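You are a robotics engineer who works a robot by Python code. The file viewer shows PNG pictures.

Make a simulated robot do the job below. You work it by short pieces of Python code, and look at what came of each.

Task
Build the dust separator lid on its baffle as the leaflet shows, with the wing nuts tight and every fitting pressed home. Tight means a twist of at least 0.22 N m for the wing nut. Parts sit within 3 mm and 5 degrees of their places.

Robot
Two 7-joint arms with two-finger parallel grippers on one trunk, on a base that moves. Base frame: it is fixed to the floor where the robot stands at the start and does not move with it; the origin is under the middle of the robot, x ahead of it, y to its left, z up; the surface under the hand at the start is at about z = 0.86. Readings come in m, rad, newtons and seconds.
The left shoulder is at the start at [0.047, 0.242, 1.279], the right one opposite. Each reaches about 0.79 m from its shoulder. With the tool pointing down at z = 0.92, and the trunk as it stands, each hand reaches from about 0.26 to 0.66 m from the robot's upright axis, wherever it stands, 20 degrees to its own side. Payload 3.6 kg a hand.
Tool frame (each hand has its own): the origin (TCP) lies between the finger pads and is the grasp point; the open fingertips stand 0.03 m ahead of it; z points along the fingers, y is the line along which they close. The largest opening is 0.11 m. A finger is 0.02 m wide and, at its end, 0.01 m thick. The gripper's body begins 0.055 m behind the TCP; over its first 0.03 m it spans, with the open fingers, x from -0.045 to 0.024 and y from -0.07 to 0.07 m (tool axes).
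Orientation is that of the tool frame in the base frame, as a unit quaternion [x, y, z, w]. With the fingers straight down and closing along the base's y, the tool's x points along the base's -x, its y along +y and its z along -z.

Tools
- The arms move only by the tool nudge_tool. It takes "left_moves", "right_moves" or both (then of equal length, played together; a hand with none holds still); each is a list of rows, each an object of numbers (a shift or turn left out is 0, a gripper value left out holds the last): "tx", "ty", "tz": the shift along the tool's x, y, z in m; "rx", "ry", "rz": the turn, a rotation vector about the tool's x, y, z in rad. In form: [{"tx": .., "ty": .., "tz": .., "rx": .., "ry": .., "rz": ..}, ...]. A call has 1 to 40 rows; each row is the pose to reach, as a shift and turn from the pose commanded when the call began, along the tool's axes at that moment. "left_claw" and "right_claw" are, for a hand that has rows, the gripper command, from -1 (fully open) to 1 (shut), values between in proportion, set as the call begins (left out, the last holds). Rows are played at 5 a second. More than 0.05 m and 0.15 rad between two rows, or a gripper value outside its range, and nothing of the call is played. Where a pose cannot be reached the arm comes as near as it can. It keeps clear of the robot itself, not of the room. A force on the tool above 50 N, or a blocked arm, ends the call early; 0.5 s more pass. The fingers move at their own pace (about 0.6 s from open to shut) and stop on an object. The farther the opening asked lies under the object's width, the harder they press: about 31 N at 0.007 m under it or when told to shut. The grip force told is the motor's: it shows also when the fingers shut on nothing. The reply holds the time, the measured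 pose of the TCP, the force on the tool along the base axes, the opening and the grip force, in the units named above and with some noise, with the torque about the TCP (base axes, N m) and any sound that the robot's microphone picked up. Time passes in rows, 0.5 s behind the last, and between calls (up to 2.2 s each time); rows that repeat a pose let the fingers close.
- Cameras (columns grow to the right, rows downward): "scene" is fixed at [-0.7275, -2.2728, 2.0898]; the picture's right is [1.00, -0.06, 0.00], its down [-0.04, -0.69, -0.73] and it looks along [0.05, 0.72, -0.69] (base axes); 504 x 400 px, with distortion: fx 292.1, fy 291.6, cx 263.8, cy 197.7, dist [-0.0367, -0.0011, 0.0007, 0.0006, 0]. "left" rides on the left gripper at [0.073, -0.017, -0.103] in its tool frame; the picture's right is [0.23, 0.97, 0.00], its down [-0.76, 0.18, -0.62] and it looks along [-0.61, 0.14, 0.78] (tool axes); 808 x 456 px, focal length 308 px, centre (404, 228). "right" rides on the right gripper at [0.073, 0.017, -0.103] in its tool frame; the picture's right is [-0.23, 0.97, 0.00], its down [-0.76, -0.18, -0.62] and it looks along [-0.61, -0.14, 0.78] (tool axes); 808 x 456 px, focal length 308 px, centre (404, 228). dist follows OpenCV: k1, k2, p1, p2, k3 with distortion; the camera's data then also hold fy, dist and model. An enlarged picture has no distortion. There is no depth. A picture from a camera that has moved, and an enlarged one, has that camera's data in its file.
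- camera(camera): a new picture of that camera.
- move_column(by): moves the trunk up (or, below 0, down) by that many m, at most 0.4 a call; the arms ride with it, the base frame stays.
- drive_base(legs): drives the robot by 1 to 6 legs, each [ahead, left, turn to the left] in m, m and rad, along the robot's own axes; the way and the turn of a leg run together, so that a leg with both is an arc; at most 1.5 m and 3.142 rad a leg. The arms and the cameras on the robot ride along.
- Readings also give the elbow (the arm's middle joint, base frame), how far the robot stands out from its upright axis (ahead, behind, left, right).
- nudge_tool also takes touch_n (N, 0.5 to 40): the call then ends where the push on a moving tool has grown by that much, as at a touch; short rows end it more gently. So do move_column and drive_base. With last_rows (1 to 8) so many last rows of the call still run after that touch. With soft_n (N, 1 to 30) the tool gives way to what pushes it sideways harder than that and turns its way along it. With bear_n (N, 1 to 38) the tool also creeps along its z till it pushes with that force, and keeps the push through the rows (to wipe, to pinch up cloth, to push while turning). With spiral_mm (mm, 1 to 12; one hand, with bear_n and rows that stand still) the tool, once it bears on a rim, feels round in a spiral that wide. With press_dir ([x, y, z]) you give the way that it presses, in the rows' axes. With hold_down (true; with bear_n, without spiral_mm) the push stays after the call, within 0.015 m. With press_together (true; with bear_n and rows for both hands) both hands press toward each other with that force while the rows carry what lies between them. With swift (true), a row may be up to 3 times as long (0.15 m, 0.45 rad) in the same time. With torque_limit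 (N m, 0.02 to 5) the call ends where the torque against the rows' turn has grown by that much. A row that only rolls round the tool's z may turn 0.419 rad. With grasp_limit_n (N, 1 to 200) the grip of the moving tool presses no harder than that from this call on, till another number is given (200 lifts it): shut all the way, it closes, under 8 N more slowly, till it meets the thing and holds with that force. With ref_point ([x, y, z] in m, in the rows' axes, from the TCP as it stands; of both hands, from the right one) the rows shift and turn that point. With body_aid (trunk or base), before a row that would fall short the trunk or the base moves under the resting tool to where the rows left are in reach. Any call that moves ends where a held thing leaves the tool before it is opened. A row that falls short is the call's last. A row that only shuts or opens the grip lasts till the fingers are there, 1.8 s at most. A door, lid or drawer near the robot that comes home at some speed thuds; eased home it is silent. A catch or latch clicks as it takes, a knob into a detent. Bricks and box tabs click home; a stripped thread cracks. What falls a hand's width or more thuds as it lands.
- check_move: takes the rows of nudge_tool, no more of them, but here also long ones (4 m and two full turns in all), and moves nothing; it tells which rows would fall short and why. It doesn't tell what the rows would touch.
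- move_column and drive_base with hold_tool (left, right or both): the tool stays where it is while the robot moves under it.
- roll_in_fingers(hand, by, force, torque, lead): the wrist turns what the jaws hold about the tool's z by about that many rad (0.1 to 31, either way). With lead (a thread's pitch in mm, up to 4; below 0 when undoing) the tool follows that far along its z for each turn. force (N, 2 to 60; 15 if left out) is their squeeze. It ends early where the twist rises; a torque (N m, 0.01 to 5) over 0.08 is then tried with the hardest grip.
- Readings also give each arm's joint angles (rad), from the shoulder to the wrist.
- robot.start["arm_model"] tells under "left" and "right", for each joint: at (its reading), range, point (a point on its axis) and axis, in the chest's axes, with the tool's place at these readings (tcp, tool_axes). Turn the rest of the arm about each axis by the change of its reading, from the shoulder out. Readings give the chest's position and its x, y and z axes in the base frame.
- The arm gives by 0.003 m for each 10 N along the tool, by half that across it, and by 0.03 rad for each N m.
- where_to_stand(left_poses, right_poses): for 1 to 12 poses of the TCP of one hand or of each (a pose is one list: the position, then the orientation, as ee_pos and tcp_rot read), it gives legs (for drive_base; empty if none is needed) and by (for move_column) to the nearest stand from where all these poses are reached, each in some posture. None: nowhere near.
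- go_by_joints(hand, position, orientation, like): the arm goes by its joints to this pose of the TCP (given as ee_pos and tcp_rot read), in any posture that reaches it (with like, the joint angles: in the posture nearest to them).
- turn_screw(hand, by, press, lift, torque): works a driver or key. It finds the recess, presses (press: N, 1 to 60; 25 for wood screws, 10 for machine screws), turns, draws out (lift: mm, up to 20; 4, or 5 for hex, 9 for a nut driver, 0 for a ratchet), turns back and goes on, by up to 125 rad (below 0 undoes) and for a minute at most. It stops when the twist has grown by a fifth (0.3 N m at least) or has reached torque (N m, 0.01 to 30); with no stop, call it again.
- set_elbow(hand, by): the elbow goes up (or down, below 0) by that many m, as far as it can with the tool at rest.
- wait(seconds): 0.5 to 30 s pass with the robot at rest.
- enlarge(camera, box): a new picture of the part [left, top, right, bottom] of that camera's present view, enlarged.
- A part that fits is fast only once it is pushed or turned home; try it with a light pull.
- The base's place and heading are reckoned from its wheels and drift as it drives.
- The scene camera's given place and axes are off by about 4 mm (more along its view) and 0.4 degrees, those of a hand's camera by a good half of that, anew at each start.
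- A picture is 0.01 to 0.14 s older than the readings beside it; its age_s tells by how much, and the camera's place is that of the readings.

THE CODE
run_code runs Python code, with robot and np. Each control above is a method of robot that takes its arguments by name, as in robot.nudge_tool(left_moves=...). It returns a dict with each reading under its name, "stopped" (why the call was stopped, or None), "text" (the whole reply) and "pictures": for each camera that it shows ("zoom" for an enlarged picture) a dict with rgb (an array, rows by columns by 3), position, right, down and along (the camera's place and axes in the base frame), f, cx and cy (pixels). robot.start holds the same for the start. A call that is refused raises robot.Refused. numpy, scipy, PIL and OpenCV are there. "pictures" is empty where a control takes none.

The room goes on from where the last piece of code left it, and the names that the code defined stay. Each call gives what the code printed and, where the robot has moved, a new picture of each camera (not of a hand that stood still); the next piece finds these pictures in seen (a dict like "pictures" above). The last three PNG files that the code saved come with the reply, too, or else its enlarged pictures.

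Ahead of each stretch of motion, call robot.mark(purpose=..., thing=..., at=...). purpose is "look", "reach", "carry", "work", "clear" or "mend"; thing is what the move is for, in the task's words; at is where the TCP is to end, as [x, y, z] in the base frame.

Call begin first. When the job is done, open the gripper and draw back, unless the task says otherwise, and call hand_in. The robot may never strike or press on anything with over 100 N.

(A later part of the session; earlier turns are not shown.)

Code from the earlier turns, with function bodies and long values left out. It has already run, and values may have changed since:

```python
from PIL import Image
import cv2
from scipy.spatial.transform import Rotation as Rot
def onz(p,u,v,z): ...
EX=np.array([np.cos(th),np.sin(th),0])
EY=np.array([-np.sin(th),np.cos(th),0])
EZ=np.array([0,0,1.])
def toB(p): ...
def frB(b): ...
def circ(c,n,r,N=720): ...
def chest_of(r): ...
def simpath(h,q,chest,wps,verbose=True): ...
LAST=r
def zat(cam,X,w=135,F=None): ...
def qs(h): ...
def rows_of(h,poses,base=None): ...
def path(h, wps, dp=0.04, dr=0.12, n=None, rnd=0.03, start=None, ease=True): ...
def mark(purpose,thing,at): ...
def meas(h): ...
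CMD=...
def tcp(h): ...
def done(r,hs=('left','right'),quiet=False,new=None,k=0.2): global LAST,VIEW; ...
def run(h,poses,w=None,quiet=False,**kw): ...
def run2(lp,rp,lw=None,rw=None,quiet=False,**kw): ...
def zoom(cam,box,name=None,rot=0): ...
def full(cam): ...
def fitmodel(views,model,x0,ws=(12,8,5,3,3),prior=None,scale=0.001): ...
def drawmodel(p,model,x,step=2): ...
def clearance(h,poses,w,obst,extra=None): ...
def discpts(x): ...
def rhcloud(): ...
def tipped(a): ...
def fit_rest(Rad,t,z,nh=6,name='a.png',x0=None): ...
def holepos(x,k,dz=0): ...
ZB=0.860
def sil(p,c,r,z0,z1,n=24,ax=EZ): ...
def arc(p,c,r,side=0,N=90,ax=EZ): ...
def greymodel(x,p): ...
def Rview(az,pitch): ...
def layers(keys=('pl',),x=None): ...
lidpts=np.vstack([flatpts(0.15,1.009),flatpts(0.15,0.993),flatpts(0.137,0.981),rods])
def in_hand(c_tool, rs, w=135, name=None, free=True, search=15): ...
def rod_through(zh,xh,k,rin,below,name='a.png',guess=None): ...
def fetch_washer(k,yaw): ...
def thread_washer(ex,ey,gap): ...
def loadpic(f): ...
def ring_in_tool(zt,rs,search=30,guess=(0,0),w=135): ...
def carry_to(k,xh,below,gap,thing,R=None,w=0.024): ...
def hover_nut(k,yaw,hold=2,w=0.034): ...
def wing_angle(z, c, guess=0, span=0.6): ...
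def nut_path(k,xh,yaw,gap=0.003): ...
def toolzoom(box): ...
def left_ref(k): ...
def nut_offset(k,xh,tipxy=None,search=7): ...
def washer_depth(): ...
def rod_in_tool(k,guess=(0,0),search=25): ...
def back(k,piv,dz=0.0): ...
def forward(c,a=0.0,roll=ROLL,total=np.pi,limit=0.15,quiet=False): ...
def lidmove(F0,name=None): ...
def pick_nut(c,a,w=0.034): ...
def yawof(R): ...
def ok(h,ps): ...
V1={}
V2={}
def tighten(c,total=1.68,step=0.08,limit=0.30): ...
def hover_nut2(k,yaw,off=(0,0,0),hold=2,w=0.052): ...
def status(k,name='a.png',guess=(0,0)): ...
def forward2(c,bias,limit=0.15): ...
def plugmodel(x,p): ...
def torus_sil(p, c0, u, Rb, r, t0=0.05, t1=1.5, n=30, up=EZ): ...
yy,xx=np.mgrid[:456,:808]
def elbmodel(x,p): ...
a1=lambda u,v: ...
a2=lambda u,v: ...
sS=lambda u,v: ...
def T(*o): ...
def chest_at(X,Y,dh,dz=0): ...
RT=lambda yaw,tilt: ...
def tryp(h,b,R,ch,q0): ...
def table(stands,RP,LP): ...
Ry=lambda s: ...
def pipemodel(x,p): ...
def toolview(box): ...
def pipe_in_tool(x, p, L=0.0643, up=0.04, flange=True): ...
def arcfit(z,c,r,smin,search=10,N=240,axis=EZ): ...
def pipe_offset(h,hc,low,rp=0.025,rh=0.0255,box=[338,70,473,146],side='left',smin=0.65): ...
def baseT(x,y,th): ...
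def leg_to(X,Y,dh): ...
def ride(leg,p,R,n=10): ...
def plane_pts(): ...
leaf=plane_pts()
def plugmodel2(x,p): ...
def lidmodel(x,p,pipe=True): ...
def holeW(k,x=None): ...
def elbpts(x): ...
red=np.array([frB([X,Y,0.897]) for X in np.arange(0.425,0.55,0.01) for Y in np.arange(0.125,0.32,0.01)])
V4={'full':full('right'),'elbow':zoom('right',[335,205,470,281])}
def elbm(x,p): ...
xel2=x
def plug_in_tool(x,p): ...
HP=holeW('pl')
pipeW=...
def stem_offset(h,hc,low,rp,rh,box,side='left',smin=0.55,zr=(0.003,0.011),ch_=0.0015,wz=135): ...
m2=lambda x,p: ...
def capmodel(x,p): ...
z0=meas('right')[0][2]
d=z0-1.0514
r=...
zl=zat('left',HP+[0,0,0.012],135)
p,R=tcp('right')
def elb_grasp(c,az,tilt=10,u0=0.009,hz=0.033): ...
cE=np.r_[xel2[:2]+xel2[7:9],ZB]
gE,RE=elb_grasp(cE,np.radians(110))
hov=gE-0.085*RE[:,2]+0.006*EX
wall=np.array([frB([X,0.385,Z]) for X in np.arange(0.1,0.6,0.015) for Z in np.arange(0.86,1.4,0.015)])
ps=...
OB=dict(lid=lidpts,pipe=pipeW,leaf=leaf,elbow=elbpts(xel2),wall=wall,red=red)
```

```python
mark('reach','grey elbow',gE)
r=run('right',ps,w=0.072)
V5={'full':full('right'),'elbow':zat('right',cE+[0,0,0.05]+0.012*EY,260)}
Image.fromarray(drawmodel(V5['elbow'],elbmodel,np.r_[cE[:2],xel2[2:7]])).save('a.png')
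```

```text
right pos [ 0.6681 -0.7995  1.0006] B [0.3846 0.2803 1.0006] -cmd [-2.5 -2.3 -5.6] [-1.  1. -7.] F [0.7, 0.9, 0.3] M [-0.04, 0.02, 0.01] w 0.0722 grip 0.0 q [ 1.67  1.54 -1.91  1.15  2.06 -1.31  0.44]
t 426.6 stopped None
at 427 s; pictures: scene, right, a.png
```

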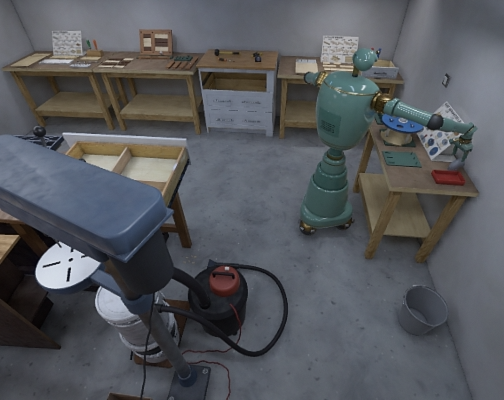

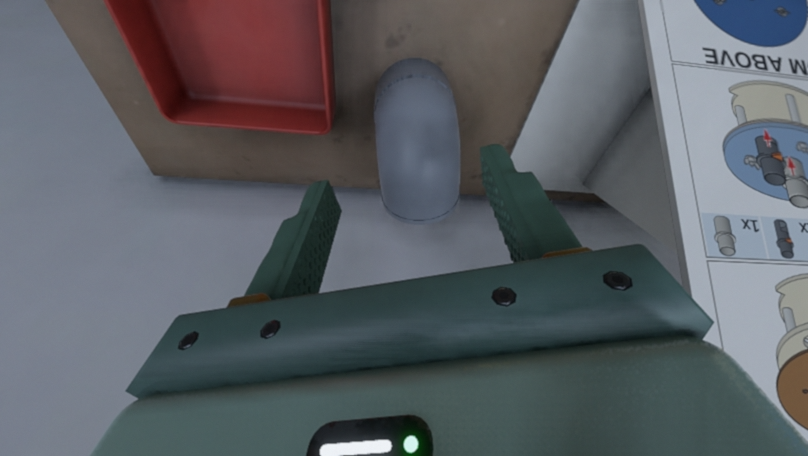

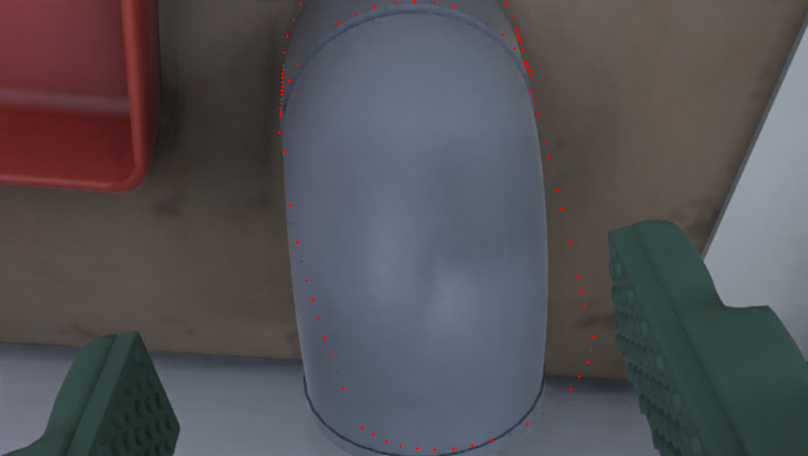

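```python
CMD['right']=meas('right')
V5['elbow']=zoom('right',[247,45,587,237])
def elbmodel3(x,p,c=None,up=EZ,u=None):
    c=np.r_[x[:2],ZB] if c is None else c; az,rs,h,Rb,r,Lm=x[2:8]; u=np.cos(az)*EX+np.sin(az)*EY if u is None else u
    T=torus_sil(p,c+h*up,u,Rb,r,up=up); cs=[arc(p,c+0.0005*up,rs,1,ax=up),arc(p,c+h*up,r,1,ax=up)]+sil(p,c,rs,0.004,h-0.003,ax=up)
    for C in T: cs.append((C,np.ones(len(C),bool)))
    ce=c+(h+Rb)*up+Rb*u
    for cc,rr in ((ce,r),(ce+Lm*u,rs)):
        C=circ(cc,u,rr,90); n=(C-cc)/rr; d=p['position']-C; d/=np.linalg.norm(d,axis=1)[:,None]; cs.append((C,(n*d).sum(1)>0.12))
    return cs
vs=[V1['elbow'],V2['elbow'],V4['elbow'],V5['elbow']]
def elbm(x,p):
    y=np.array(x[:8]); i=[id(v) for v in vs].index(id(p))
    if i<3: y[:2]+=x[8+2*i:10+2*i]
    return elbmodel3(y,p)
res=[]
for az,Rb in ((103,0.036),(100,0.042),(106,0.04)):
    x0=np.r_[cE[:2],np.radians(az),0.0288,0.031,Rb,0.0275,0.006,np.zeros(6)]
    x,st,sd=fitmodel(vs,elbm,x0,ws=(14,10,7,5,3),scale=np.r_[0.001,0.001,0.02,np.full(11,0.001)],prior=lambda x:x[8:]/0.001); sc=sum(n*f for n,f in st.values()); res.append((sc,x)); print(round(sc),toB(np.r_[x[:2],0]).round(4),np.degrees(x[2]).round(1),x[3:].round(4),st)
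xel3=max(res,key=lambda a:a[0])[1]
Image.fromarray(np.vstack([drawmodel(v,elbm,xel3) for v in (vs[3],vs[1],vs[0])])).save('b.png')
```

```text
473 [0.372  0.2942 0.    ] 100.3 [ 0.0287  0.0302  0.0362  0.0276  0.0024 -0.0006  0.0013 -0.0014  0.0009
 -0.0016  0.0002] {0: (155, 0.92), 1: (117, 0.54), 2: (96, 1.0), 3: (94, 0.8), 4: (58, 0.43), 5: (52, 0.33), 6: (41, 0.83), 7: (36, 0.56)}
code48:32: RuntimeWarning: invalid value encountered in sqrt
  return x,{j:(len(v),round(float(np.mean(v)),2)) for j,v in st.items()},np.sqrt(np.diag(np.linalg.pinv(s.jac.T@s.jac)))
446 [0.372  0.2942 0.    ] 100.1 [    0.0287     0.0302     0.0362     0.0276 87942.6228    -0.0007
     0.0013    -0.0014     0.0009    -0.0016     0.0002] {0: (155, 0.93), 1: (118, 0.53), 2: (96, 1.0), 3: (94, 0.72), 4: (58, 0.4), 5: (51, 0.37), 6: (40, 0.85)}
472 [0.372  0.2942 0.    ] 100.3 [ 0.0287  0.0302  0.0362  0.0276  0.0024 -0.0006  0.0013 -0.0014  0.0009
 -0.0016  0.0002] {0: (155, 0.92), 1: (118, 0.53), 2: (96, 1.0), 3: (94, 0.8), 4: (58, 0.43), 5: (53, 0.32), 6: (41, 0.83), 7: (36, 0.56)}
at 427 s; pictures: b.png
```

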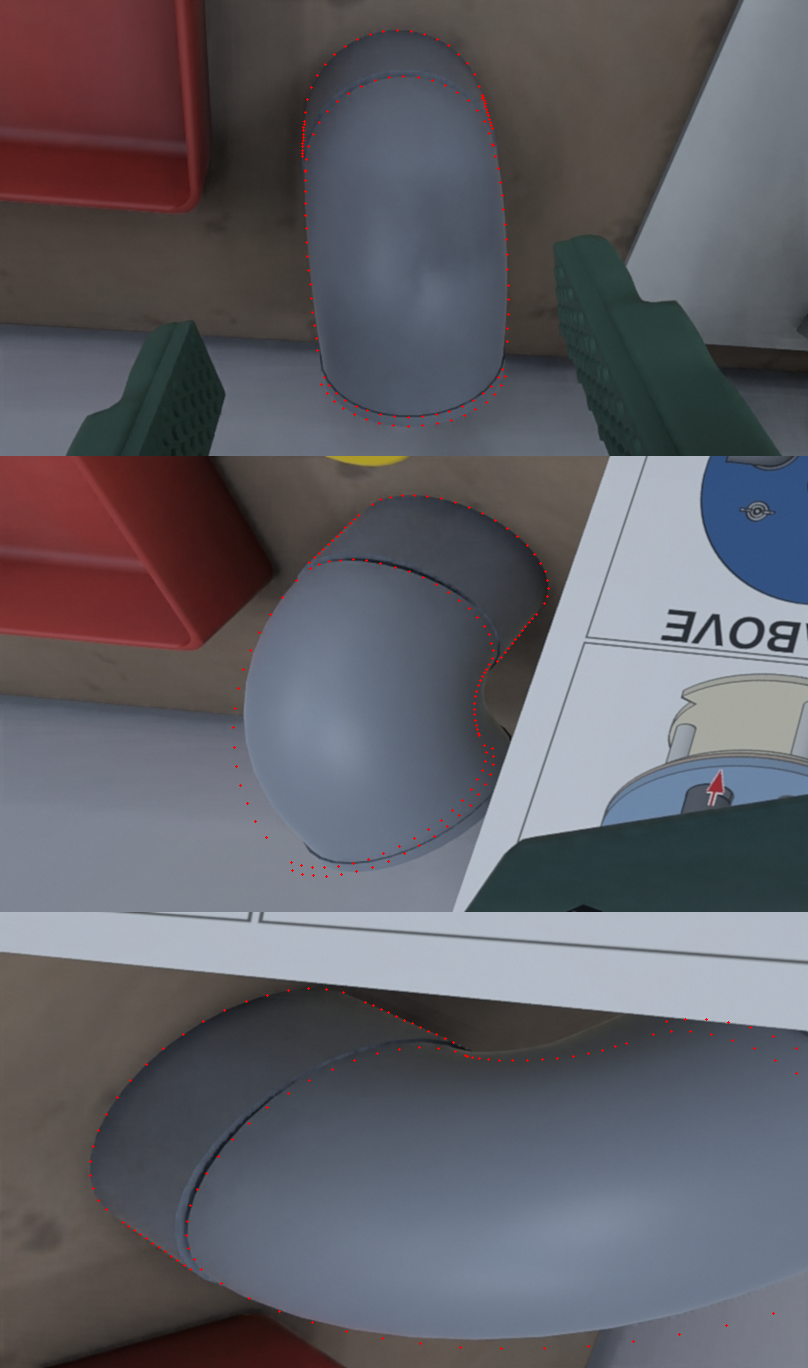

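```python
def tube_sil(p,C,Tn,r):
    out=[[],[]]
    for c,t in zip(C,Tn):
        d=c-p['position']; dp_=d-(d@t)*t; m=np.linalg.norm(dp_); e1=dp_/m; e2=np.cross(t,e1); k=-r/m
        for j,s in enumerate((1,-1)): out[j].append(c+r*(k*e1+s*np.sqrt(max(0,1-k*k))*e2))
    return [np.array(o) for o in out]
def elbshape(g,p,c,up,u):
    rs,h,r,h0,Rv,Rh,l1,Lm=g; t=np.linspace(0.12,np.pi/2,30)
    C=c+np.outer(h0+Rv*np.sin(t),up)+np.outer(Rh*(1-np.cos(t)),u); Tn=np.outer(Rv*np.cos(t),up)+np.outer(Rh*np.sin(t),u); Tn/=np.linalg.norm(Tn,axis=1)[:,None]
    cs=[arc(p,c+0.0005*up,rs,1,ax=up),arc(p,c+h*up,r,1,ax=up)]+sil(p,c,rs,0.004,h-0.003,ax=up)+[(S_,np.ones(30,bool)) for S_ in tube_sil(p,C,Tn,r)]
    ce=c+(h0+Rv)*up+(Rh+l1)*u
    for cc,rr in ((ce,r),(ce+Lm*u,rs)):
        C=circ(cc,u,rr,90); n=(C-cc)/rr; d=p['position']-C; d/=np.linalg.norm(d,axis=1)[:,None]; cs.append((C,(n*d).sum(1)>0.12))
    return cs
def elbm(x,p):
    i=[id(v) for v in vs].index(id(p)); c=np.r_[x[:2]+(x[11+2*i:13+2*i] if i<3 else 0),ZB]
    return elbshape(x[3:11],p,c,EZ,np.cos(x[2])*EX+np.sin(x[2])*EY)
res=[]
for az,h0,Rv,Rh,l1 in ((101,0.03,0.032,0.034,0.0),(103,0.027,0.036,0.036,0.0),(104,0.03,0.035,0.035,0.003),(103,0.03,0.03,0.03,0.005)):
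    x0=np.r_[xel3[:2],np.radians(az),0.0287,0.0302,0.0276,h0,Rv,Rh,l1,0.003,xel3[8:]]
    x,st,sd=fitmodel(vs,elbm,x0,ws=(14,10,7,5,3),scale=np.r_[0.001,0.001,0.02,np.full(14,0.001)],prior=lambda x:np.r_[x[11:]/0.001,(x[3:11]-x0[3:11])/0.004]); sc=sum(n*f for n,f in st.values()); res.append((sc,x)); print(round(sc),toB(np.r_[x[:2],0]).round(4),np.degrees(x[2]).round(1),x[3:].round(4),{k:v[1] for k,v in st.items()})
xel4=max(res,key=lambda a:a[0])[1]
Image.fromarray(np.vstack([drawmodel(v,elbm,xel4) for v in (vs[3],vs[1],vs[0])])).save('b.png')
```

```text
670 [0.372  0.2941 0.    ] 100.7 [ 0.0287  0.0308  0.0279  0.0281  0.0312  0.0306  0.0132 -0.0009 -0.0006
  0.0013 -0.0013  0.0009 -0.0016  0.0002] {0: 0.94, 1: 0.59, 2: 0.93, 3: 0.96, 4: 0.95, 5: 0.86, 6: 0.72, 7: 0.9}
670 [0.372  0.2941 0.    ] 100.7 [ 0.0287  0.0308  0.0279  0.0282  0.0312  0.0307  0.0131 -0.001  -0.0006
  0.0013 -0.0013  0.0009 -0.0016  0.0002] {0: 0.94, 1: 0.6, 2: 0.92, 3: 0.96, 4: 0.95, 5: 0.86, 6: 0.73, 7: 0.88}
668 [0.372  0.2941 0.    ] 100.7 [ 0.0287  0.0308  0.0279  0.0282  0.0312  0.0307  0.0131 -0.001  -0.0006
  0.0013 -0.0013  0.0009 -0.0016  0.0002] {0: 0.94, 1: 0.6, 2: 0.93, 3: 0.96, 4: 0.95, 5: 0.86, 6: 0.75, 7: 0.81}
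668 [0.372  0.2941 0.    ] 100.7 [ 0.0287  0.0308  0.0279  0.0282  0.0312  0.0307  0.0132 -0.001  -0.0006
  0.0013 -0.0013  0.0009 -0.0016  0.0002] {0: 0.94, 1: 0.6, 2: 0.92, 3: 0.96, 4: 0.95, 5: 0.86, 6: 0.73, 7: 0.85}
at 427 s; pictures: b.png
```

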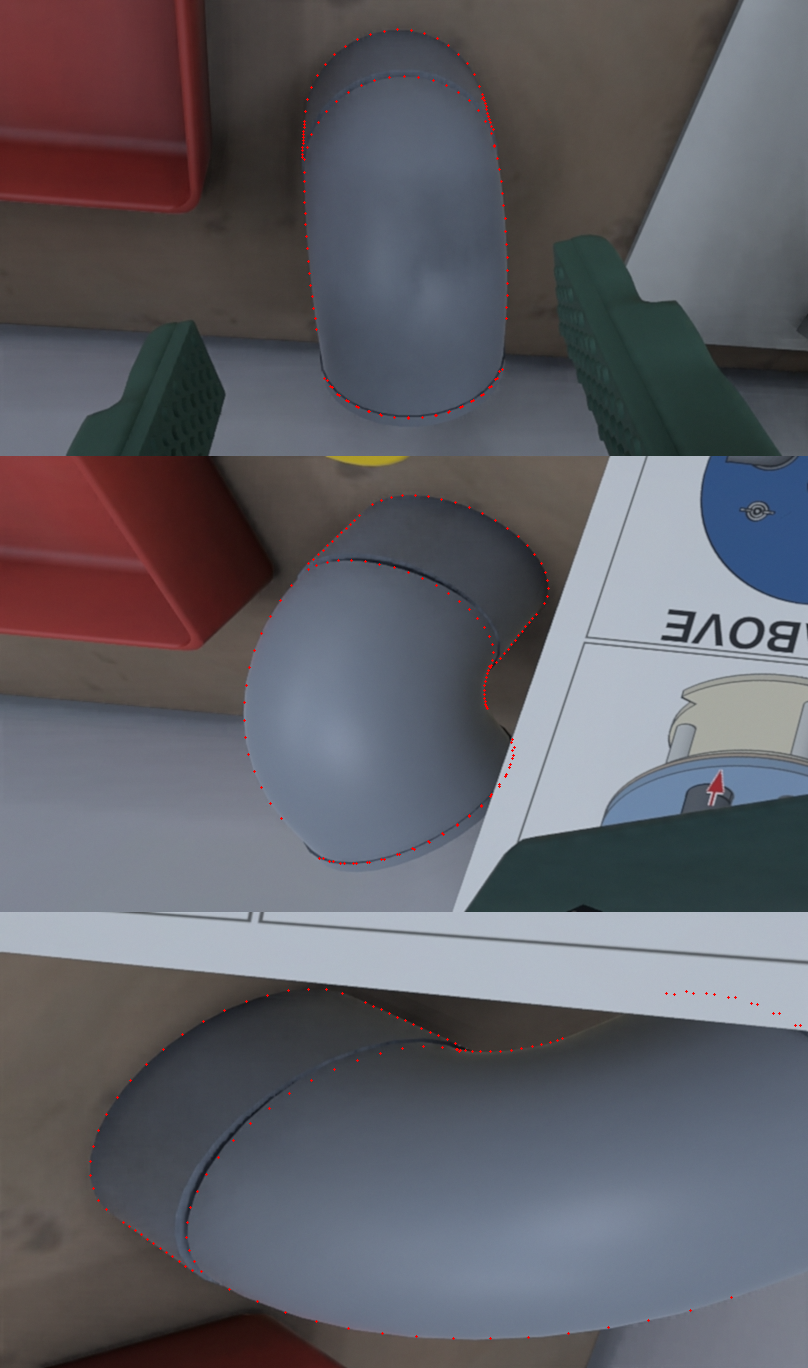

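```python
cE=np.r_[xel4[:2],ZB]; azE=xel4[2]; GE=xel4[3:11].copy(); gE,RE=elb_grasp(cE,azE,10,0.010,0.034)
ps=path('right',[(gE-0.058*RE[:,2],RE),(gE,RE)],dp=0.022,rnd=0.008); clearance('right',ps,0.072,dict(leaf=leaf,wall=wall,red=red)); ok('right',ps)
mark('reach','grey elbow',gE); r=run('right',ps,w=0.072); assert np.linalg.norm(r['right_wrist_force'])<2.5
EBOX=[215,80,595,295]
def elb_tool(x,p):
    Rr=Re0@Rot.from_rotvec(x[3:6]).as_matrix(); cs=elbshape(GE,p,x[:3],Rr[:,2],Rr[:,0]); return cs
pm,Rm=meas('right'); uE=np.cos(azE)*EX+np.sin(azE)*EY; Re0=RE.T@np.stack([uE,np.cross(EZ,uE),EZ],1)
zt=toolzoom(EBOX); x0=np.r_[Rm.T@(cE-pm),0,0,0]; print(x0.round(4))
Image.fromarray(drawmodel(zt,elb_tool,x0)).save('a.png')
```

```text
leaf: fingers 0.043@1 body 0.022@1
wall: fingers 0.063@5 body 0.040@5
red: fingers 0.008@4 body 0.077@5
right pos [ 0.6889 -0.7897  0.9235] B [0.3714 0.2991 0.9235] -cmd [ 0.2 -0.3  0. ] [0. 0. 5.] F [0.3, -0.3, -0.1] M [0.01, -0.03, 0.0] w 0.0722 grip 0.1 q [ 1.41  1.32 -1.95  0.88  2.2  -1.05  0.4 ]
t 428.3 stopped None 
[0.016  0.0004 0.0617 0.     0.     0.    ]
at 428 s; pictures: scene, right, a.png
```

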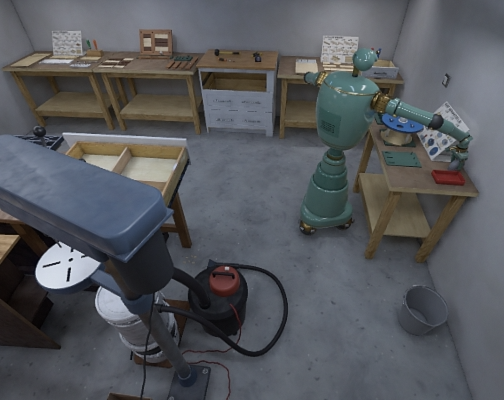

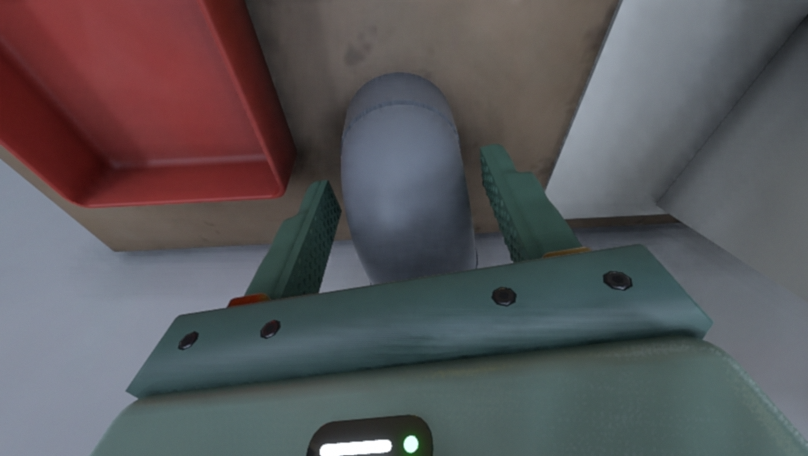

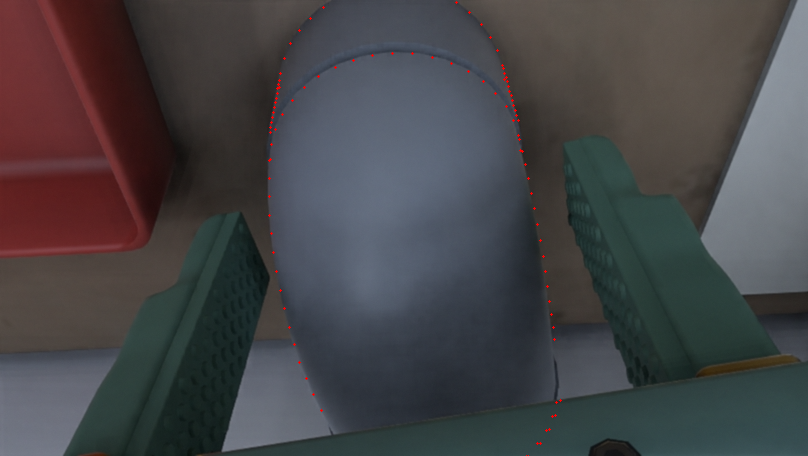

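```python
EBOX=[205,58,605,284]
def fit_elb(x0,name='a.png',sig=(0.002,0.002,0.001,0.01,0.01,0.05),closed=True):
    zt=toolzoom(EBOX); u=EBOX[0]+xx*400/808; v=EBOX[1]+yy*400/808
    m=v<(288-(u-330)*44/305)-4
    if closed: m&=~((u<362)&(v>170)); 
    zt['mask']=m
    mdl=lambda x,p:elb_tool(x,p)[:6]
    x,st,sd=fitmodel([zt],mdl,x0,ws=(8,5,3,3),scale=np.r_[0.001,0.001,0.001,0.01,0.01,0.01],prior=lambda x:(x-x0)/np.array(sig)); print('elbow in tool mm',(x[:3]*1000).round(2),'rot deg',np.degrees(x[3:]).round(2),st)
    Image.fromarray(drawmodel(zt,mdl,x)).save(name); return x
xe0=fit_elb(x0,closed=False)
r=run('right',[dict(ty=float(np.clip(xe0[1]*0.6,-0.001,0.001)))],w=0.0,grasp_limit_n=200); assert 0.05<r['right_width']<0.06
xe1=fit_elb(xe0)
```

```text
elbow in tool mm [16.29  0.23 62.23] rot deg [ 0.1   0.33 -0.23] {0: (41, 0.8), 1: (40, 0.85), 2: (23, 1.0), 3: (23, 1.0), 4: (28, 0.75), 5: (30, 0.7)}
right pos [ 0.6893 -0.7893  0.9228] B [0.3709 0.2994 0.9228] -cmd [ 0.5  0.  -0.6] [-1.  0. -3.] F [-0.1, 0.8, -0.1] M [0.03, 0.01, 0.01] w 0.0552 grip 31.1 q [ 1.41  1.32 -1.95  0.88  2.2  -1.05  0.41]
t 429.3 stopped None 
elbow in tool mm [16.52  0.25 60.93] rot deg [-0.04  0.15  0.8 ] {0: (40, 0.78), 1: (41, 0.9), 2: (22, 1.0), 3: (20, 1.0), 4: (27, 0.37), 5: (8, 0.88)}
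at 429 s; pictures: scene, right, a.png
```

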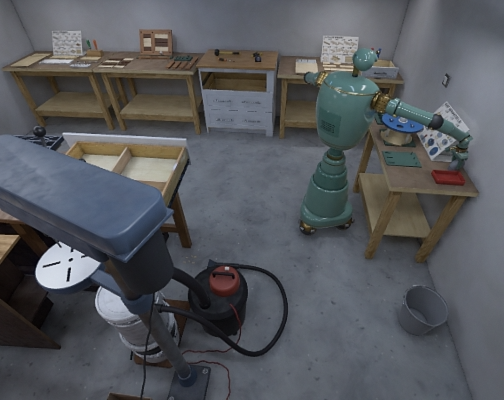

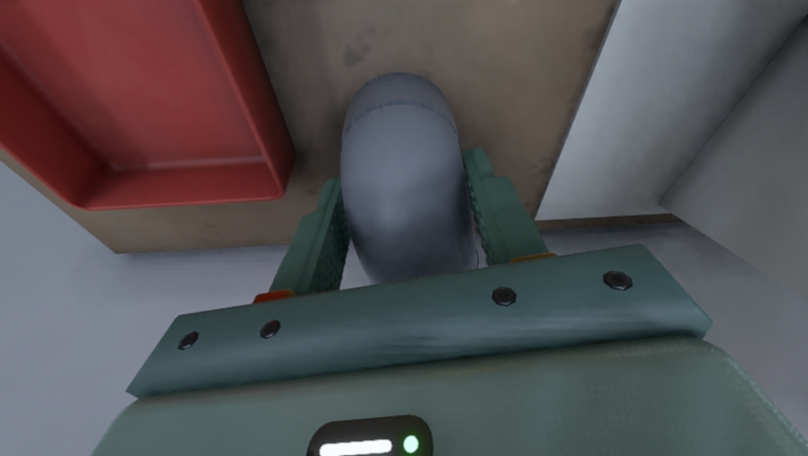

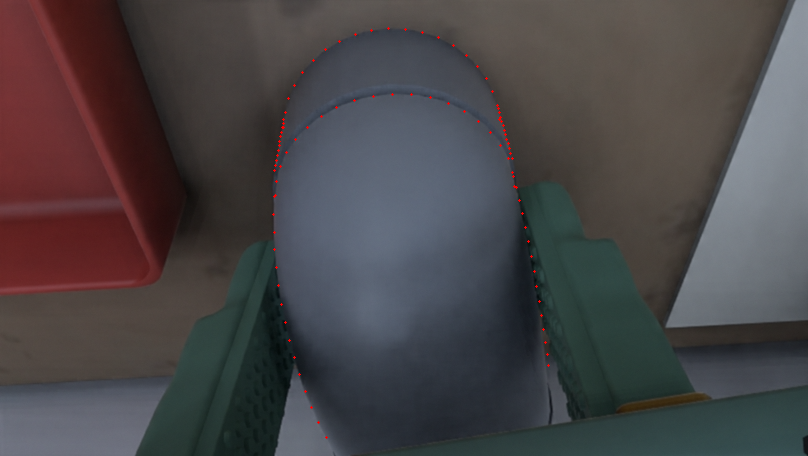

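```python
print('leaflet top-left (scene)',toB(onz(*sS(525,200),1.13)).round(3),'top-right',toB(onz(*sS(662,370),1.13)).round(3))
leg,D=leg_to(-0.14,-0.485,-33); Di=np.linalg.inv(D); print(leg)
pre=lambda b,R:(Di[:3,:3]@frB(b)+Di[:3,3],Di[:3,:3]@R)
gr,Rr=pre((0.085,-0.21,1.16),RT(-90,10)); gl,Rl=pre((-0.29,0.15,1.11),RT(-90,0)); print('pre-drive right',toB(gr).round(3),'left',toB(gl).round(3))
p,R=tcp('right')
pr=path('right',[(p-0.06*R[:,2]+0.004*EX,R),(frB([0.385,0.17,1.05]),R),(frB([0.25,-0.08,1.14]),RT(0,10)),(gr,Rr)],dp=0.04,rnd=0.03)
pl=path('left',[(gl,Rl)],n=len(pr)); print(len(pr))
Ce=xe1[:3]; Re1=Re0@Rot.from_rotvec(xe1[3:]).as_matrix()
loadE=np.vstack([circ(Ce+Re1[:,2]*z,Re1[:,2],0.029,20) for z in(0,0.03)]+[circ(Ce+Re1@[0.048,0,0.059],Re1[:,0],0.029,20)])
clearance('right',pr[2:],0.056,dict(lid=lidpts,pipe=pipeW,leaf=leaf,red=red),extra=loadE)
clearance('right',ride(leg,gr,Rr),0.056,dict(lid=lidpts,pipe=pipeW),extra=loadE); clearance('left',ride(leg,gl,Rl),0.07,dict(lid=lidpts,leaf=leaf)); clearance('left',pl,0.09,dict(lid=lidpts))
print(robot.check_move(left_moves=rows_of('left',pl),right_moves=rows_of('right',pr))['text'])
ch=chest_of(LAST); qr=simpath('right',qs('right'),ch,[('%d'%i,)+pr[i] for i in range(4,len(pr),5)]+[('end',)+pr[-1]]); ql=simpath('left',qs('left'),ch,[('%d'%i,)+pl[i] for i in range(4,len(pl),5)]+[('end',)+pl[-1]])
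chL=chest_at(-0.14,-0.485,-33); print('at L')
simpath('right',qr,chL,[('over',frB((0.09,-0.039,1.14)),RT(-90,10)),('home',frB((0.09,-0.039,1.08)),RT(-90,10))])
q=simpath('left',ql,chL,[('hov',frB((-0.22,0.227,1.04)),RT(-185,0)),('pick',frB((-0.22,0.227,0.98)),RT(-185,0)),('up',frB((-0.2,0.15,1.17)),RT(-150,0)),('mid',frB((-0.05,0.03,1.18)),RT(-80,0)),('over',frB((0.083,-0.039,1.14)),RT(-5,0)),('home',frB((0.083,-0.039,1.045)),RT(-5,0))])
```

```text
leaflet top-left (scene) [-0.143  0.307  1.13 ] top-right [0.278 0.309 1.13 ]
[0.03900382074209924, 0.3335574891091379, -1.3980589709034517]
pre-drive right [-0.063 -0.214  1.16 ] left [-0.482 -0.522  1.11 ]
23
lid: fingers 0.107@15 body 0.169@7 load 0.077@14
pipe: fingers 0.135@15 body 0.177@14 load 0.124@15
leaf: fingers 0.054@0 body 0.026@0 load 0.065@1
red: fingers 0.074@0 body 0.155@0 load 0.045@0
lid: fingers 0.116@5 body 0.186@8 load 0.089@5
pipe: fingers 0.144@5 body 0.187@5 load 0.142@5
lid: fingers 0.165@9 body 0.190@9
leaf: fingers 0.148@9 body 0.135@9
lid: fingers 0.169@0 body 0.241@0
right hand would fall short: row 11, 12, 13, 14, 15, 16, 17, 18, 19, 20, 21, 22, 23 (row 11: joint 4 at its end (1 is at the shoulder); short by 0.013 m and 0.0 rad; another posture of the arm reaches the last pose; with body_aid the robot looks for a place from which the rows are in reach)
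4        err 0.000 marg 0.59 q [ 1.71  1.85 -1.76  1.71  1.9  -1.54  0.96] elbow [ 0.55 -0.08  1.26] wrist [0.39 0.16 1.23]
9        err 0.000 marg 0.08 q [ 1.6   2.01 -1.47  2.43  2.05 -1.85  1.76] elbow [ 0.57 -0.13  1.28] wrist [ 0.31 -0.01  1.29]
14       err 0.098 marg 0.00 q [ 2.12  1.39 -1.72  2.51  2.49 -2.13  2.92] elbow [0.44 0.   1.31] wrist [ 0.17 -0.08  1.35]
19       err 0.002 marg 0.00 q [ 2.62  0.3  -2.26  2.29  2.43 -1.16  2.76] elbow [ 0.21 -0.09  1.52] wrist [ 0.01 -0.21  1.34]
end      err 0.000 marg 0.25 q [ 2.55  0.07 -2.19  2.    2.57 -1.21  2.75] elbow [ 0.14 -0.13  1.51] wrist [-0.07 -0.25  1.35]
4        err 0.000 marg 0.17 q [ 0.96  1.26 -1.12  2.35  1.14 -0.53 -0.9 ] elbow [-0.3  -0.77  1.21] wrist [-0.27 -0.48  1.19]
9        err 0.000 marg 0.16 q [ 1.09  1.41 -1.1   2.31  1.5  -0.9  -0.63] elbow [-0.29 -0.8   1.24] wrist [-0.3  -0.51  1.24]
14       err 0.000 marg 0.24 q [ 1.22  1.42 -1.09  2.12  1.85 -1.38 -0.38] elbow [-0.29 -0.8   1.26] wrist [-0.36 -0.52  1.28]
19       err 0.000 marg 0.46 q [ 1.35  1.32 -1.14  1.78  2.13 -1.92 -0.08] elbow [-0.31 -0.77  1.26] wrist [-0.44 -0.52  1.3 ]
end      err 0.000 marg 0.62 q [ 1.42  1.26 -1.2   1.59  2.25 -2.15  0.06] elbow [-0.32 -0.76  1.26] wrist [-0.48 -0.52  1.3 ]
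at L
over     err 0.000 marg 0.25 q [ 2.01 -0.15 -1.98  1.11  2.49 -1.74  2.67] elbow [ 0.18 -0.3   1.37] wrist [ 0.06 -0.04  1.33]
home     err 0.000 marg 0.25 q [ 1.9  -0.15 -2.02  1.12  2.36 -1.63  2.67] elbow [ 0.19 -0.29  1.34] wrist [ 0.06 -0.04  1.27]
hov      err 0.000 marg 0.64 q [ 1.26  0.81 -0.95  1.02  1.89 -2.1  -1.85] elbow [-0.38 -0.01  1.2 ] wrist [-0.22  0.23  1.23]
pick     err 0.000 marg 0.85 q [ 1.16  0.77 -0.94  0.94  1.76 -1.92 -1.97] elbow [-0.37 -0.02  1.18] wrist [-0.22  0.23  1.17]
up       err 0.000 marg 0.46 q [ 1.59  0.99 -1.22  1.46  2.4  -2.39 -0.69] elbow [-0.42 -0.02  1.28] wrist [-0.2   0.15  1.36]
mid      err 0.000 marg 0.41 q [ 1.91  0.7  -1.64  1.66  2.45 -2.03  0.82] elbow [-0.34 -0.01  1.34] wrist [-0.05  0.03  1.37]
over     err 0.000 marg 0.42 q [ 1.93  0.27 -1.82  1.43  2.4  -1.74  2.13] elbow [-0.21 -0.03  1.36] wrist [ 0.08 -0.04  1.33]
home     err 0.000 marg 0.54 q [ 1.75  0.26 -1.86  1.44  2.18 -1.58  2.1 ] elbow [-0.2  -0.03  1.3 ] wrist [ 0.08 -0.04  1.24]
at 429 s; pictures: scene
```

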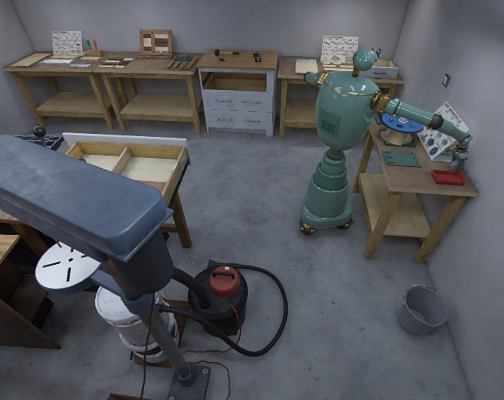

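```python
leaf=np.array([frB([X,0.179+s*0.141,0.864+s*0.266]) for X in np.arange(-0.146,0.2801,0.008) for s in np.linspace(0,1,34)])
gr=frB([0.13,0.0,1.155]); Rr=RT(0,10)
pr=path('right',[(p-0.06*R[:,2]+0.004*EX,R),(frB([0.37,0.19,1.05]),R),(frB([0.26,0.07,1.135]),RT(5,10)),(gr,Rr)],dp=0.036,rnd=0.03)
pl=path('left',[(gl,Rl)],n=len(pr),dr=0.14); print(len(pr), max(Rot.from_matrix(a[1].T@b[1]).magnitude() for a,b in zip(pl,pl[1:])))
clearance('right',pr[2:],0.056,dict(lid=lidpts,pipe=pipeW,leaf=leaf,red=red),extra=loadE)
rd=ride(leg,gr,Rr); clearance('right',rd,0.056,dict(lid=lidpts,pipe=pipeW,leaf=leaf),extra=loadE); print(toB(rd[-1][0]).round(3),yawof(rd[-1][1]))
print(robot.check_move(left_moves=rows_of('left',pl),right_moves=rows_of('right',pr))['text'])
b=np.array(LAST['robot x, y, heading']); print([toB(a).round(3)[:2] for a,_ in ride(leg,np.r_[b[:2],0],np.eye(3),5)])
qr=simpath('right',qs('right'),ch,[('%d'%i,)+pr[i] for i in range(4,len(pr),5)]+[('end',)+pr[-1]])
q=simpath('right',qr,chL,[('mid',frB((0.22,-0.17,1.15)),RT(-86,10)),('over',frB((0.09,-0.039,1.14)),RT(-90,10)),('home',frB((0.09,-0.039,1.08)),RT(-90,10))])
```

```text
16 0.1397337423294004
lid: fingers 0.101@12 body 0.174@6 load 0.075@10
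pipe: fingers 0.096@13 body 0.157@13 load 0.084@13
leaf: fingers 0.053@0 body 0.022@0 load 0.059@1
red: fingers 0.072@0 body 0.153@0 load 0.044@0
lid: fingers 0.103@0 body 0.186@0 load 0.076@0
pipe: fingers 0.096@0 body 0.157@0 load 0.084@0
leaf: fingers 0.268@0 body 0.293@0 load 0.242@0
[ 0.329 -0.363  1.155] -80.10287854317096
every row is in reach
[array([ 0.169, -0.483]), array([ 0.097, -0.525]), array([ 0.015, -0.54 ]), array([-0.067, -0.526]), array([-0.14 , -0.485])]
4        err 0.000 marg 0.59 q [ 1.75  1.78 -1.8   1.62  1.91 -1.53  0.95] elbow [ 0.53 -0.07  1.26] wrist [0.38 0.17 1.23]
9        err 0.000 marg 0.33 q [ 1.72  1.8  -1.51  2.18  2.12 -1.97  1.74] elbow [ 0.54 -0.07  1.27] wrist [0.28 0.06 1.31]
14       err 0.000 marg 0.20 q [ 1.76  1.33 -1.44  2.31  2.37 -2.21  2.57] elbow [0.42 0.02 1.29] wrist [ 0.14 -0.03  1.34]
end      err 0.000 marg 0.21 q [ 1.81  1.29 -1.49  2.3   2.37 -2.2   2.61] elbow [0.41 0.02 1.29] wrist [ 0.13 -0.03  1.34]
mid      err 0.000 marg 0.26 q [ 2.17  0.44 -2.05  1.79  2.33 -1.61  2.61] elbow [ 0.32 -0.42  1.41] wrist [ 0.19 -0.17  1.34]
over     err 0.000 marg 0.26 q [ 2.01 -0.14 -1.97  1.11  2.49 -1.75  2.68] elbow [ 0.18 -0.3   1.37] wrist [ 0.06 -0.04  1.33]
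home     err 0.000 marg 0.25 q [ 1.9  -0.15 -2.02  1.12  2.36 -1.63  2.67] elbow [ 0.19 -0.29  1.34] wrist [ 0.06 -0.04  1.27]
at 429 s; pictures: scene
```

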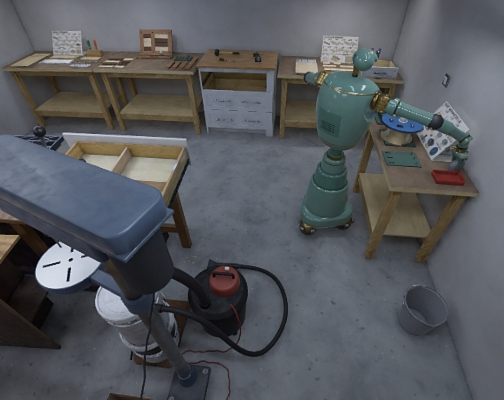

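```python
mark('carry','grey elbow',gr)
r=run2(pl,pr,lw=0.07,rw=0.0); assert not r['stopped'] and 0.053<r['right_width']<0.058
xe2=fit_elb(xe1); assert np.abs(xe2[:3]-xe1[:3]).max()<0.003
assert np.linalg.norm(meas('left')[0]-gl)<0.01 and np.linalg.norm(meas('right')[0]-gr)<0.01
mark('reach','grey inlet pipe',frB((-0.29,0.15,1.11)))
r=done(robot.drive_base(legs=[leg])); print(r['robot x, y, heading'], toB(np.r_[r['robot x, y, heading'][:2],0]).round(3))
```

```text
left pos [0.0295 0.1949 1.1102] B [-0.4832 -0.5218  1.1102] -cmd [-0.   0.8  0.2] [-2. -2. -2.] F [-0.7, 0.6, -0.1] M [-0.02, 0.0, 0.0] w 0.07 grip 0.0 q [ 1.41  1.25 -1.19  1.57  2.24 -2.14  0.04]
right pos [ 0.4356 -0.4998  1.1533] B [ 0.1301 -0.0009  1.1533] -cmd [-0.7  0.1 -1.3] [-1. -4.  1.] F [-0.6, 0.5, 0.1] M [0.02, 0.02, 0.0] w 0.0552 grip 30.9 q [ 1.72  1.28 -1.41  2.31  2.36 -2.22  2.63]
t 433.2 stopped None 
elbow in tool mm [16.58  0.25 61.12] rot deg [-0.16  0.12  2.34] {0: (41, 0.95), 1: (38, 0.84), 2: (23, 0.83), 3: (14, 0.79), 4: (25, 0.4), 5: (4, 0.75)}
left pos [ 0.656  -0.1031  1.1101] B [-0.2989  0.147   1.1101] -cmd [0. 0. 0.] [0. 0. 0.] F [-0.1, -0.8, 0.3] M [0.01, 0.02, -0.02] w 0.07 grip 0.0 q [ 1.41  1.25 -1.19  1.57  2.24 -2.14  0.04]
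right pos [ 0.0511 -0.6308  1.154 ] B [ 0.326  -0.3566  1.154 ] -cmd [0. 0. 0.] [0. 0. 0.] F [-0.6, -0.1, 0.4] M [0.04, 0.07, 0.02] w 0.0552 grip 31.0 q [ 1.72  1.28 -1.41  2.31  2.36 -2.22  2.63]
t 436.9 stopped None ['cut short: leg 1']
[0.0059, -0.1546, -0.733] [-0.135 -0.484  0.   ]
at 437 s; pictures: scene, right, left, a.png
```

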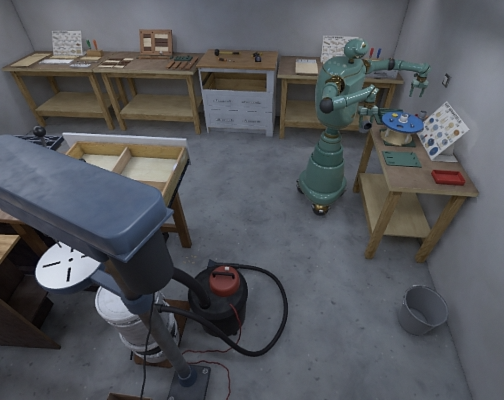

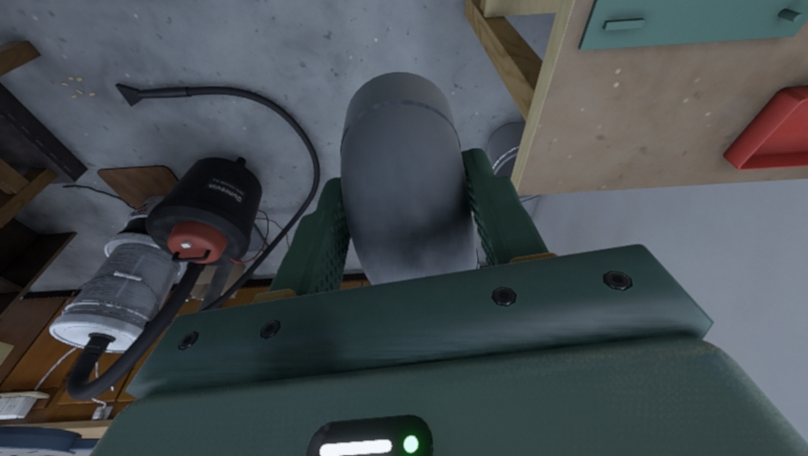

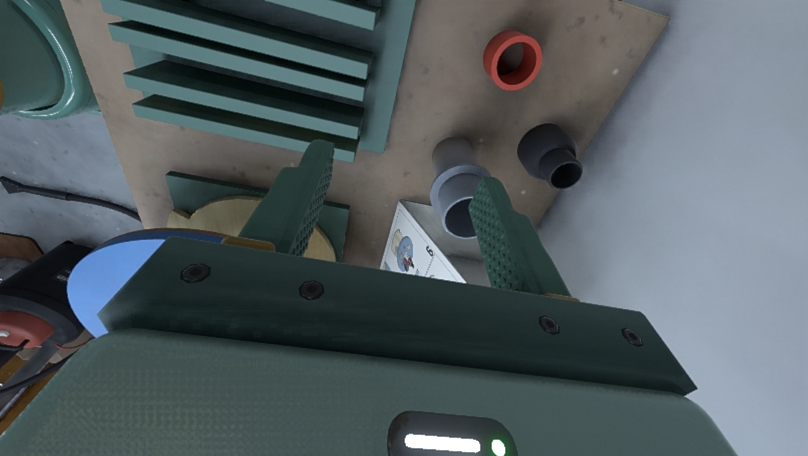

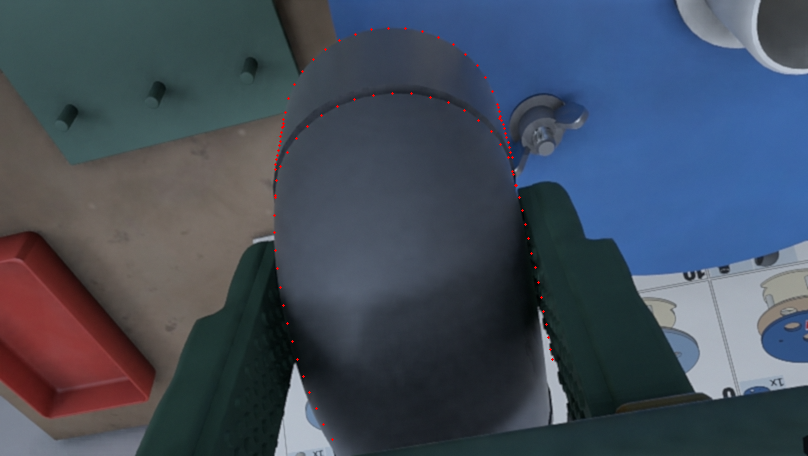

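```python
print(LAST['text'][-700:]); print(LAST['stopped'])
Sb=zoom('scene',[280,130,430,249]); Image.fromarray(cv2.resize(Sb['rgb'],None,fx=1.7,fy=1.7,interpolation=cv2.INTER_CUBIC)).save('a.png')
W1={'full':full('left'),'grey':zoom('left',[360,130,560,243]),'red':zoom('left',[480,117,620,196]),'slv':zoom('left',[445,23,580,99])}
Image.fromarray(W1['grey']['rgb']).save('b.png'); Image.fromarray(np.vstack([W1['red']['rgb'],W1['slv']['rgb']])).save('c.png')
```

```text
left_joint angles: [1.407, 1.25, -1.187, 1.573, 2.236, -2.138, 0.042]
left_elbow: [0.49, 0.1295, 1.2583]
right_ee_pos: [0.051, -0.6308, 1.154]
right_tcp_rot: [0.698, 0.71, -0.063, 0.064]
right_wrist_force: [-0.6, -0.1, 0.4]
right_moment: [0.04, 0.07, 0.02]
right_width: 0.0552
right_finger_force: 31.0
right_joint angles: [1.724, 1.279, -1.408, 2.309, 2.361, -2.224, 2.627]
right_elbow: [-0.2296, -0.658, 1.2906]
trunk travel left (down, up): [-0.392, 0.371]
robot x, y, heading: [0.0059, -0.1546, -0.733]
stands out: [0.513, 0.281, 0.593, 0.598]
chest position: [0.0265, -0.1692, 1.2784]
chest axes: [[0.7407, -0.6672, -0.0787], [0.6693, 0.743, -0.0002], [0.0586, -0.0525, 0.9969]]
cut short: leg 1
None
at 437 s; pictures: a.png, b.png, c.png
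```

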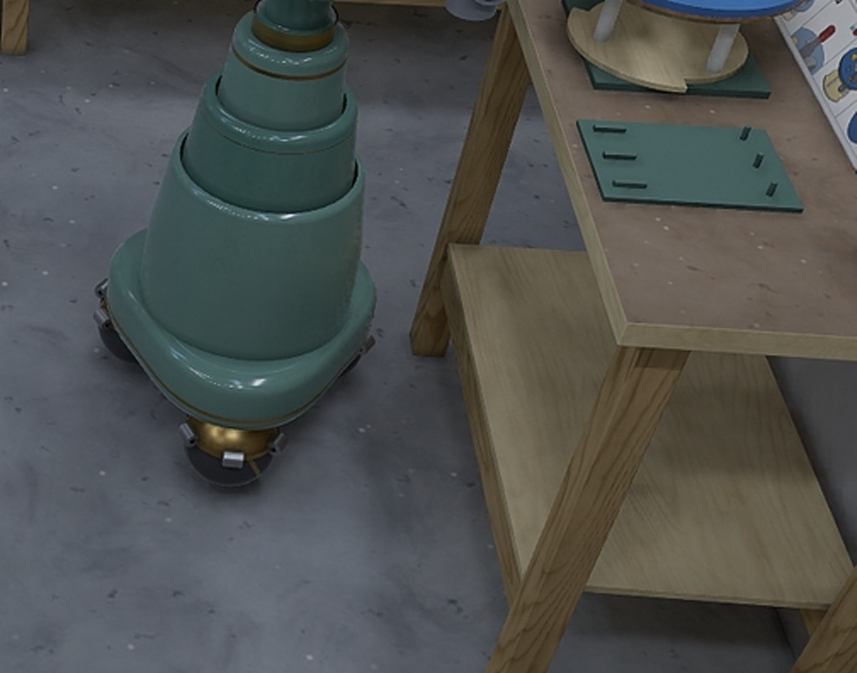

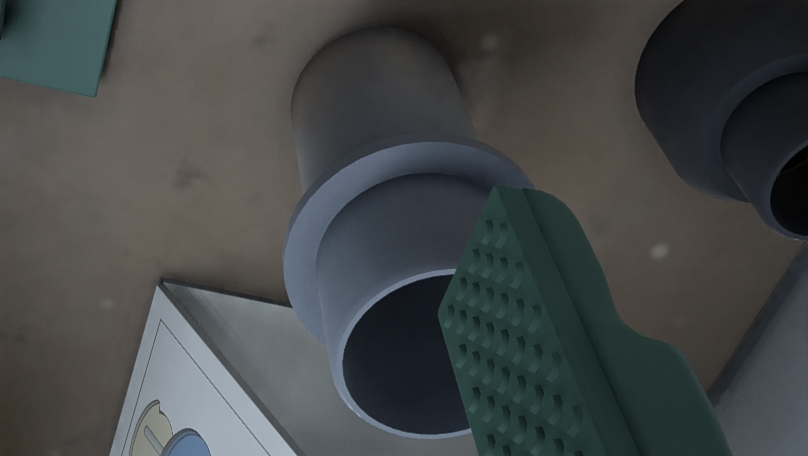

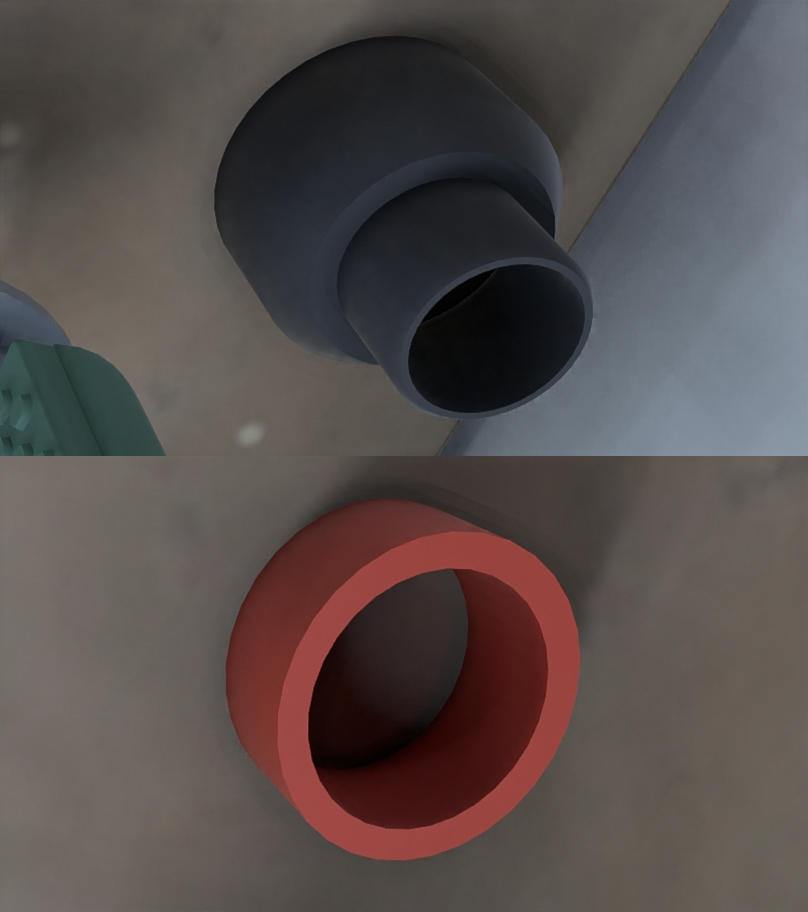

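```python
zg=W1['grey']; zg['mask']=~((xx>497-(yy-185)*60/130)&(yy>180)&(xx>430))
def greym(x,p):
    c=np.r_[x[:2],ZB]; H,hf=x[2:4]; d=(p['position']-c)*[1,1,0]; d/=np.linalg.norm(d)
    def a(z,r,lo,hi): C=circ(c+[0,0,z],EZ,r,120); s=(C-c)@d/r; return (C,(s>lo)&(s<hi))
    return [a(0.001,0.025,0.2,2),a(H,0.0225,-2,2),a(hf-0.005,0.033,0.2,2),a(hf,0.025,0.3,2)]+sil(p,c,0.025,0.005,0.04)
c0=onz(zg,380,100,ZB); print(toB(c0)); x0=np.r_[c0[:2],0.129,0.089]
xg,st,sd=fitmodel([zg],greym,x0,ws=(25,15,10,6,4,3),prior=lambda x:(x-x0)/np.r_[1,1,0.001,0.001]); print('grey',toB(np.r_[xg[:2],0]),xg[2:],st)
print('leaflet corner',toB(onz(zg,158,286,0.864)))
zs=W1['slv']
def slvm(x,p):
    c=np.r_[x[:2],ZB]; H,ro,ri=x[2:5]; d=(p['position']-c)*[1,1,0]; d/=np.linalg.norm(d)
    def a(z,r,lo,hi): C=circ(c+[0,0,z],EZ,r,120); s=(C-c)@d/r; return (C,(s>lo)&(s<hi))
    return [a(H,ro,-2,2),a(H,ri,-2,2),a(0,ro,0.3,2),a(0,ri,-2,-0.55)]
c0=onz(zs,428,240,ZB+0.03); x0=np.r_[c0[:2],0.03,0.022,0.0175]
xs,st,sd=fitmodel([zs],slvm,x0,ws=(25,15,10,6,4,3)); print('sleeve',toB(np.r_[xs[:2],0]),xs[2:],st)
zr=W1['red']
def redm(x,p):
    c=np.r_[x[:2],ZB]; H,rn,ri,hn,rs=x[2:7]; d=(p['position']-c)*[1,1,0]; d/=np.linalg.norm(d)
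    def a(z,r,lo,hi): C=circ(c+[0,0,z],EZ,r,120); s=(C-c)@d/r; return (C,(s>lo)&(s<hi))
    return [a(H,ri,-2,2),a(H-0.0005,rn-0.0003,-2,-0.2),a(hn,rn,0.3,2),a(0.0005,rs,0.2,2)]+sil(p,c,rs,0.003,0.025)+[sil(p,c,rn,H-0.012,H-0.002)[j] for j in (0,1)]
c0=onz(zr,352,170,ZB); x0=np.r_[c0[:2],0.075,0.017,0.015,0.048,0.029]; Ht=[(np.linalg.norm((onz(zr,497,338,ZB+h)-c0)[:2]),h) for h in np.arange(0.05,0.1,0.001)]; x0[2]=min(Ht)[1]; x0[5]=x0[2]-0.028; print(x0[2])
xr,st,sd=fitmodel([zr],redm,x0,ws=(25,15,10,6,4,3)); print('reducer',toB(np.r_[xr[:2],0]),xr[2:],st)
Image.fromarray(np.vstack([drawmodel(zg,greym,xg),drawmodel(zr,redm,xr),drawmodel(zs,slvm,xs)])).save('a.png')
z=zat('scene',np.r_[xg[:2],0.95],40); SG=z; Image.fromarray(cv2.resize(drawmodel(z,greym,xg,4),None,fx=1.6,fy=1.6,interpolation=cv2.INTER_CUBIC)).save('b.png')
```

```text
[-0.2242  0.2296  0.86  ]
grey [-0.2223  0.2276  0.    ] [0.1296 0.0941] {0: (49, 0.98), 1: (60, 1.0), 2: (45, 0.96), 3: (23, 0.17), 4: (20, 1.0), 5: (19, 0.84)}
leaflet corner [-0.144   0.1789  0.864 ]
sleeve [-0.3387  0.2431  0.    ] [0.0398 0.0225 0.0179] {0: (119, 0.98), 1: (120, 1.0), 2: (48, 0.98), 3: (38, 1.0)}
0.07300000000000002
reducer [-0.2599  0.3288  0.    ] [0.0723 0.0174 0.015  0.0422 0.0289] {0: (120, 1.0), 1: (47, 0.02), 2: (46, 1.0), 3: (52, 0.96), 4: (24, 1.0), 5: (24, 1.0), 6: (24, 1.0), 7: (24, 0.96)}
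at 437 s; pictures: a.png, b.png
```

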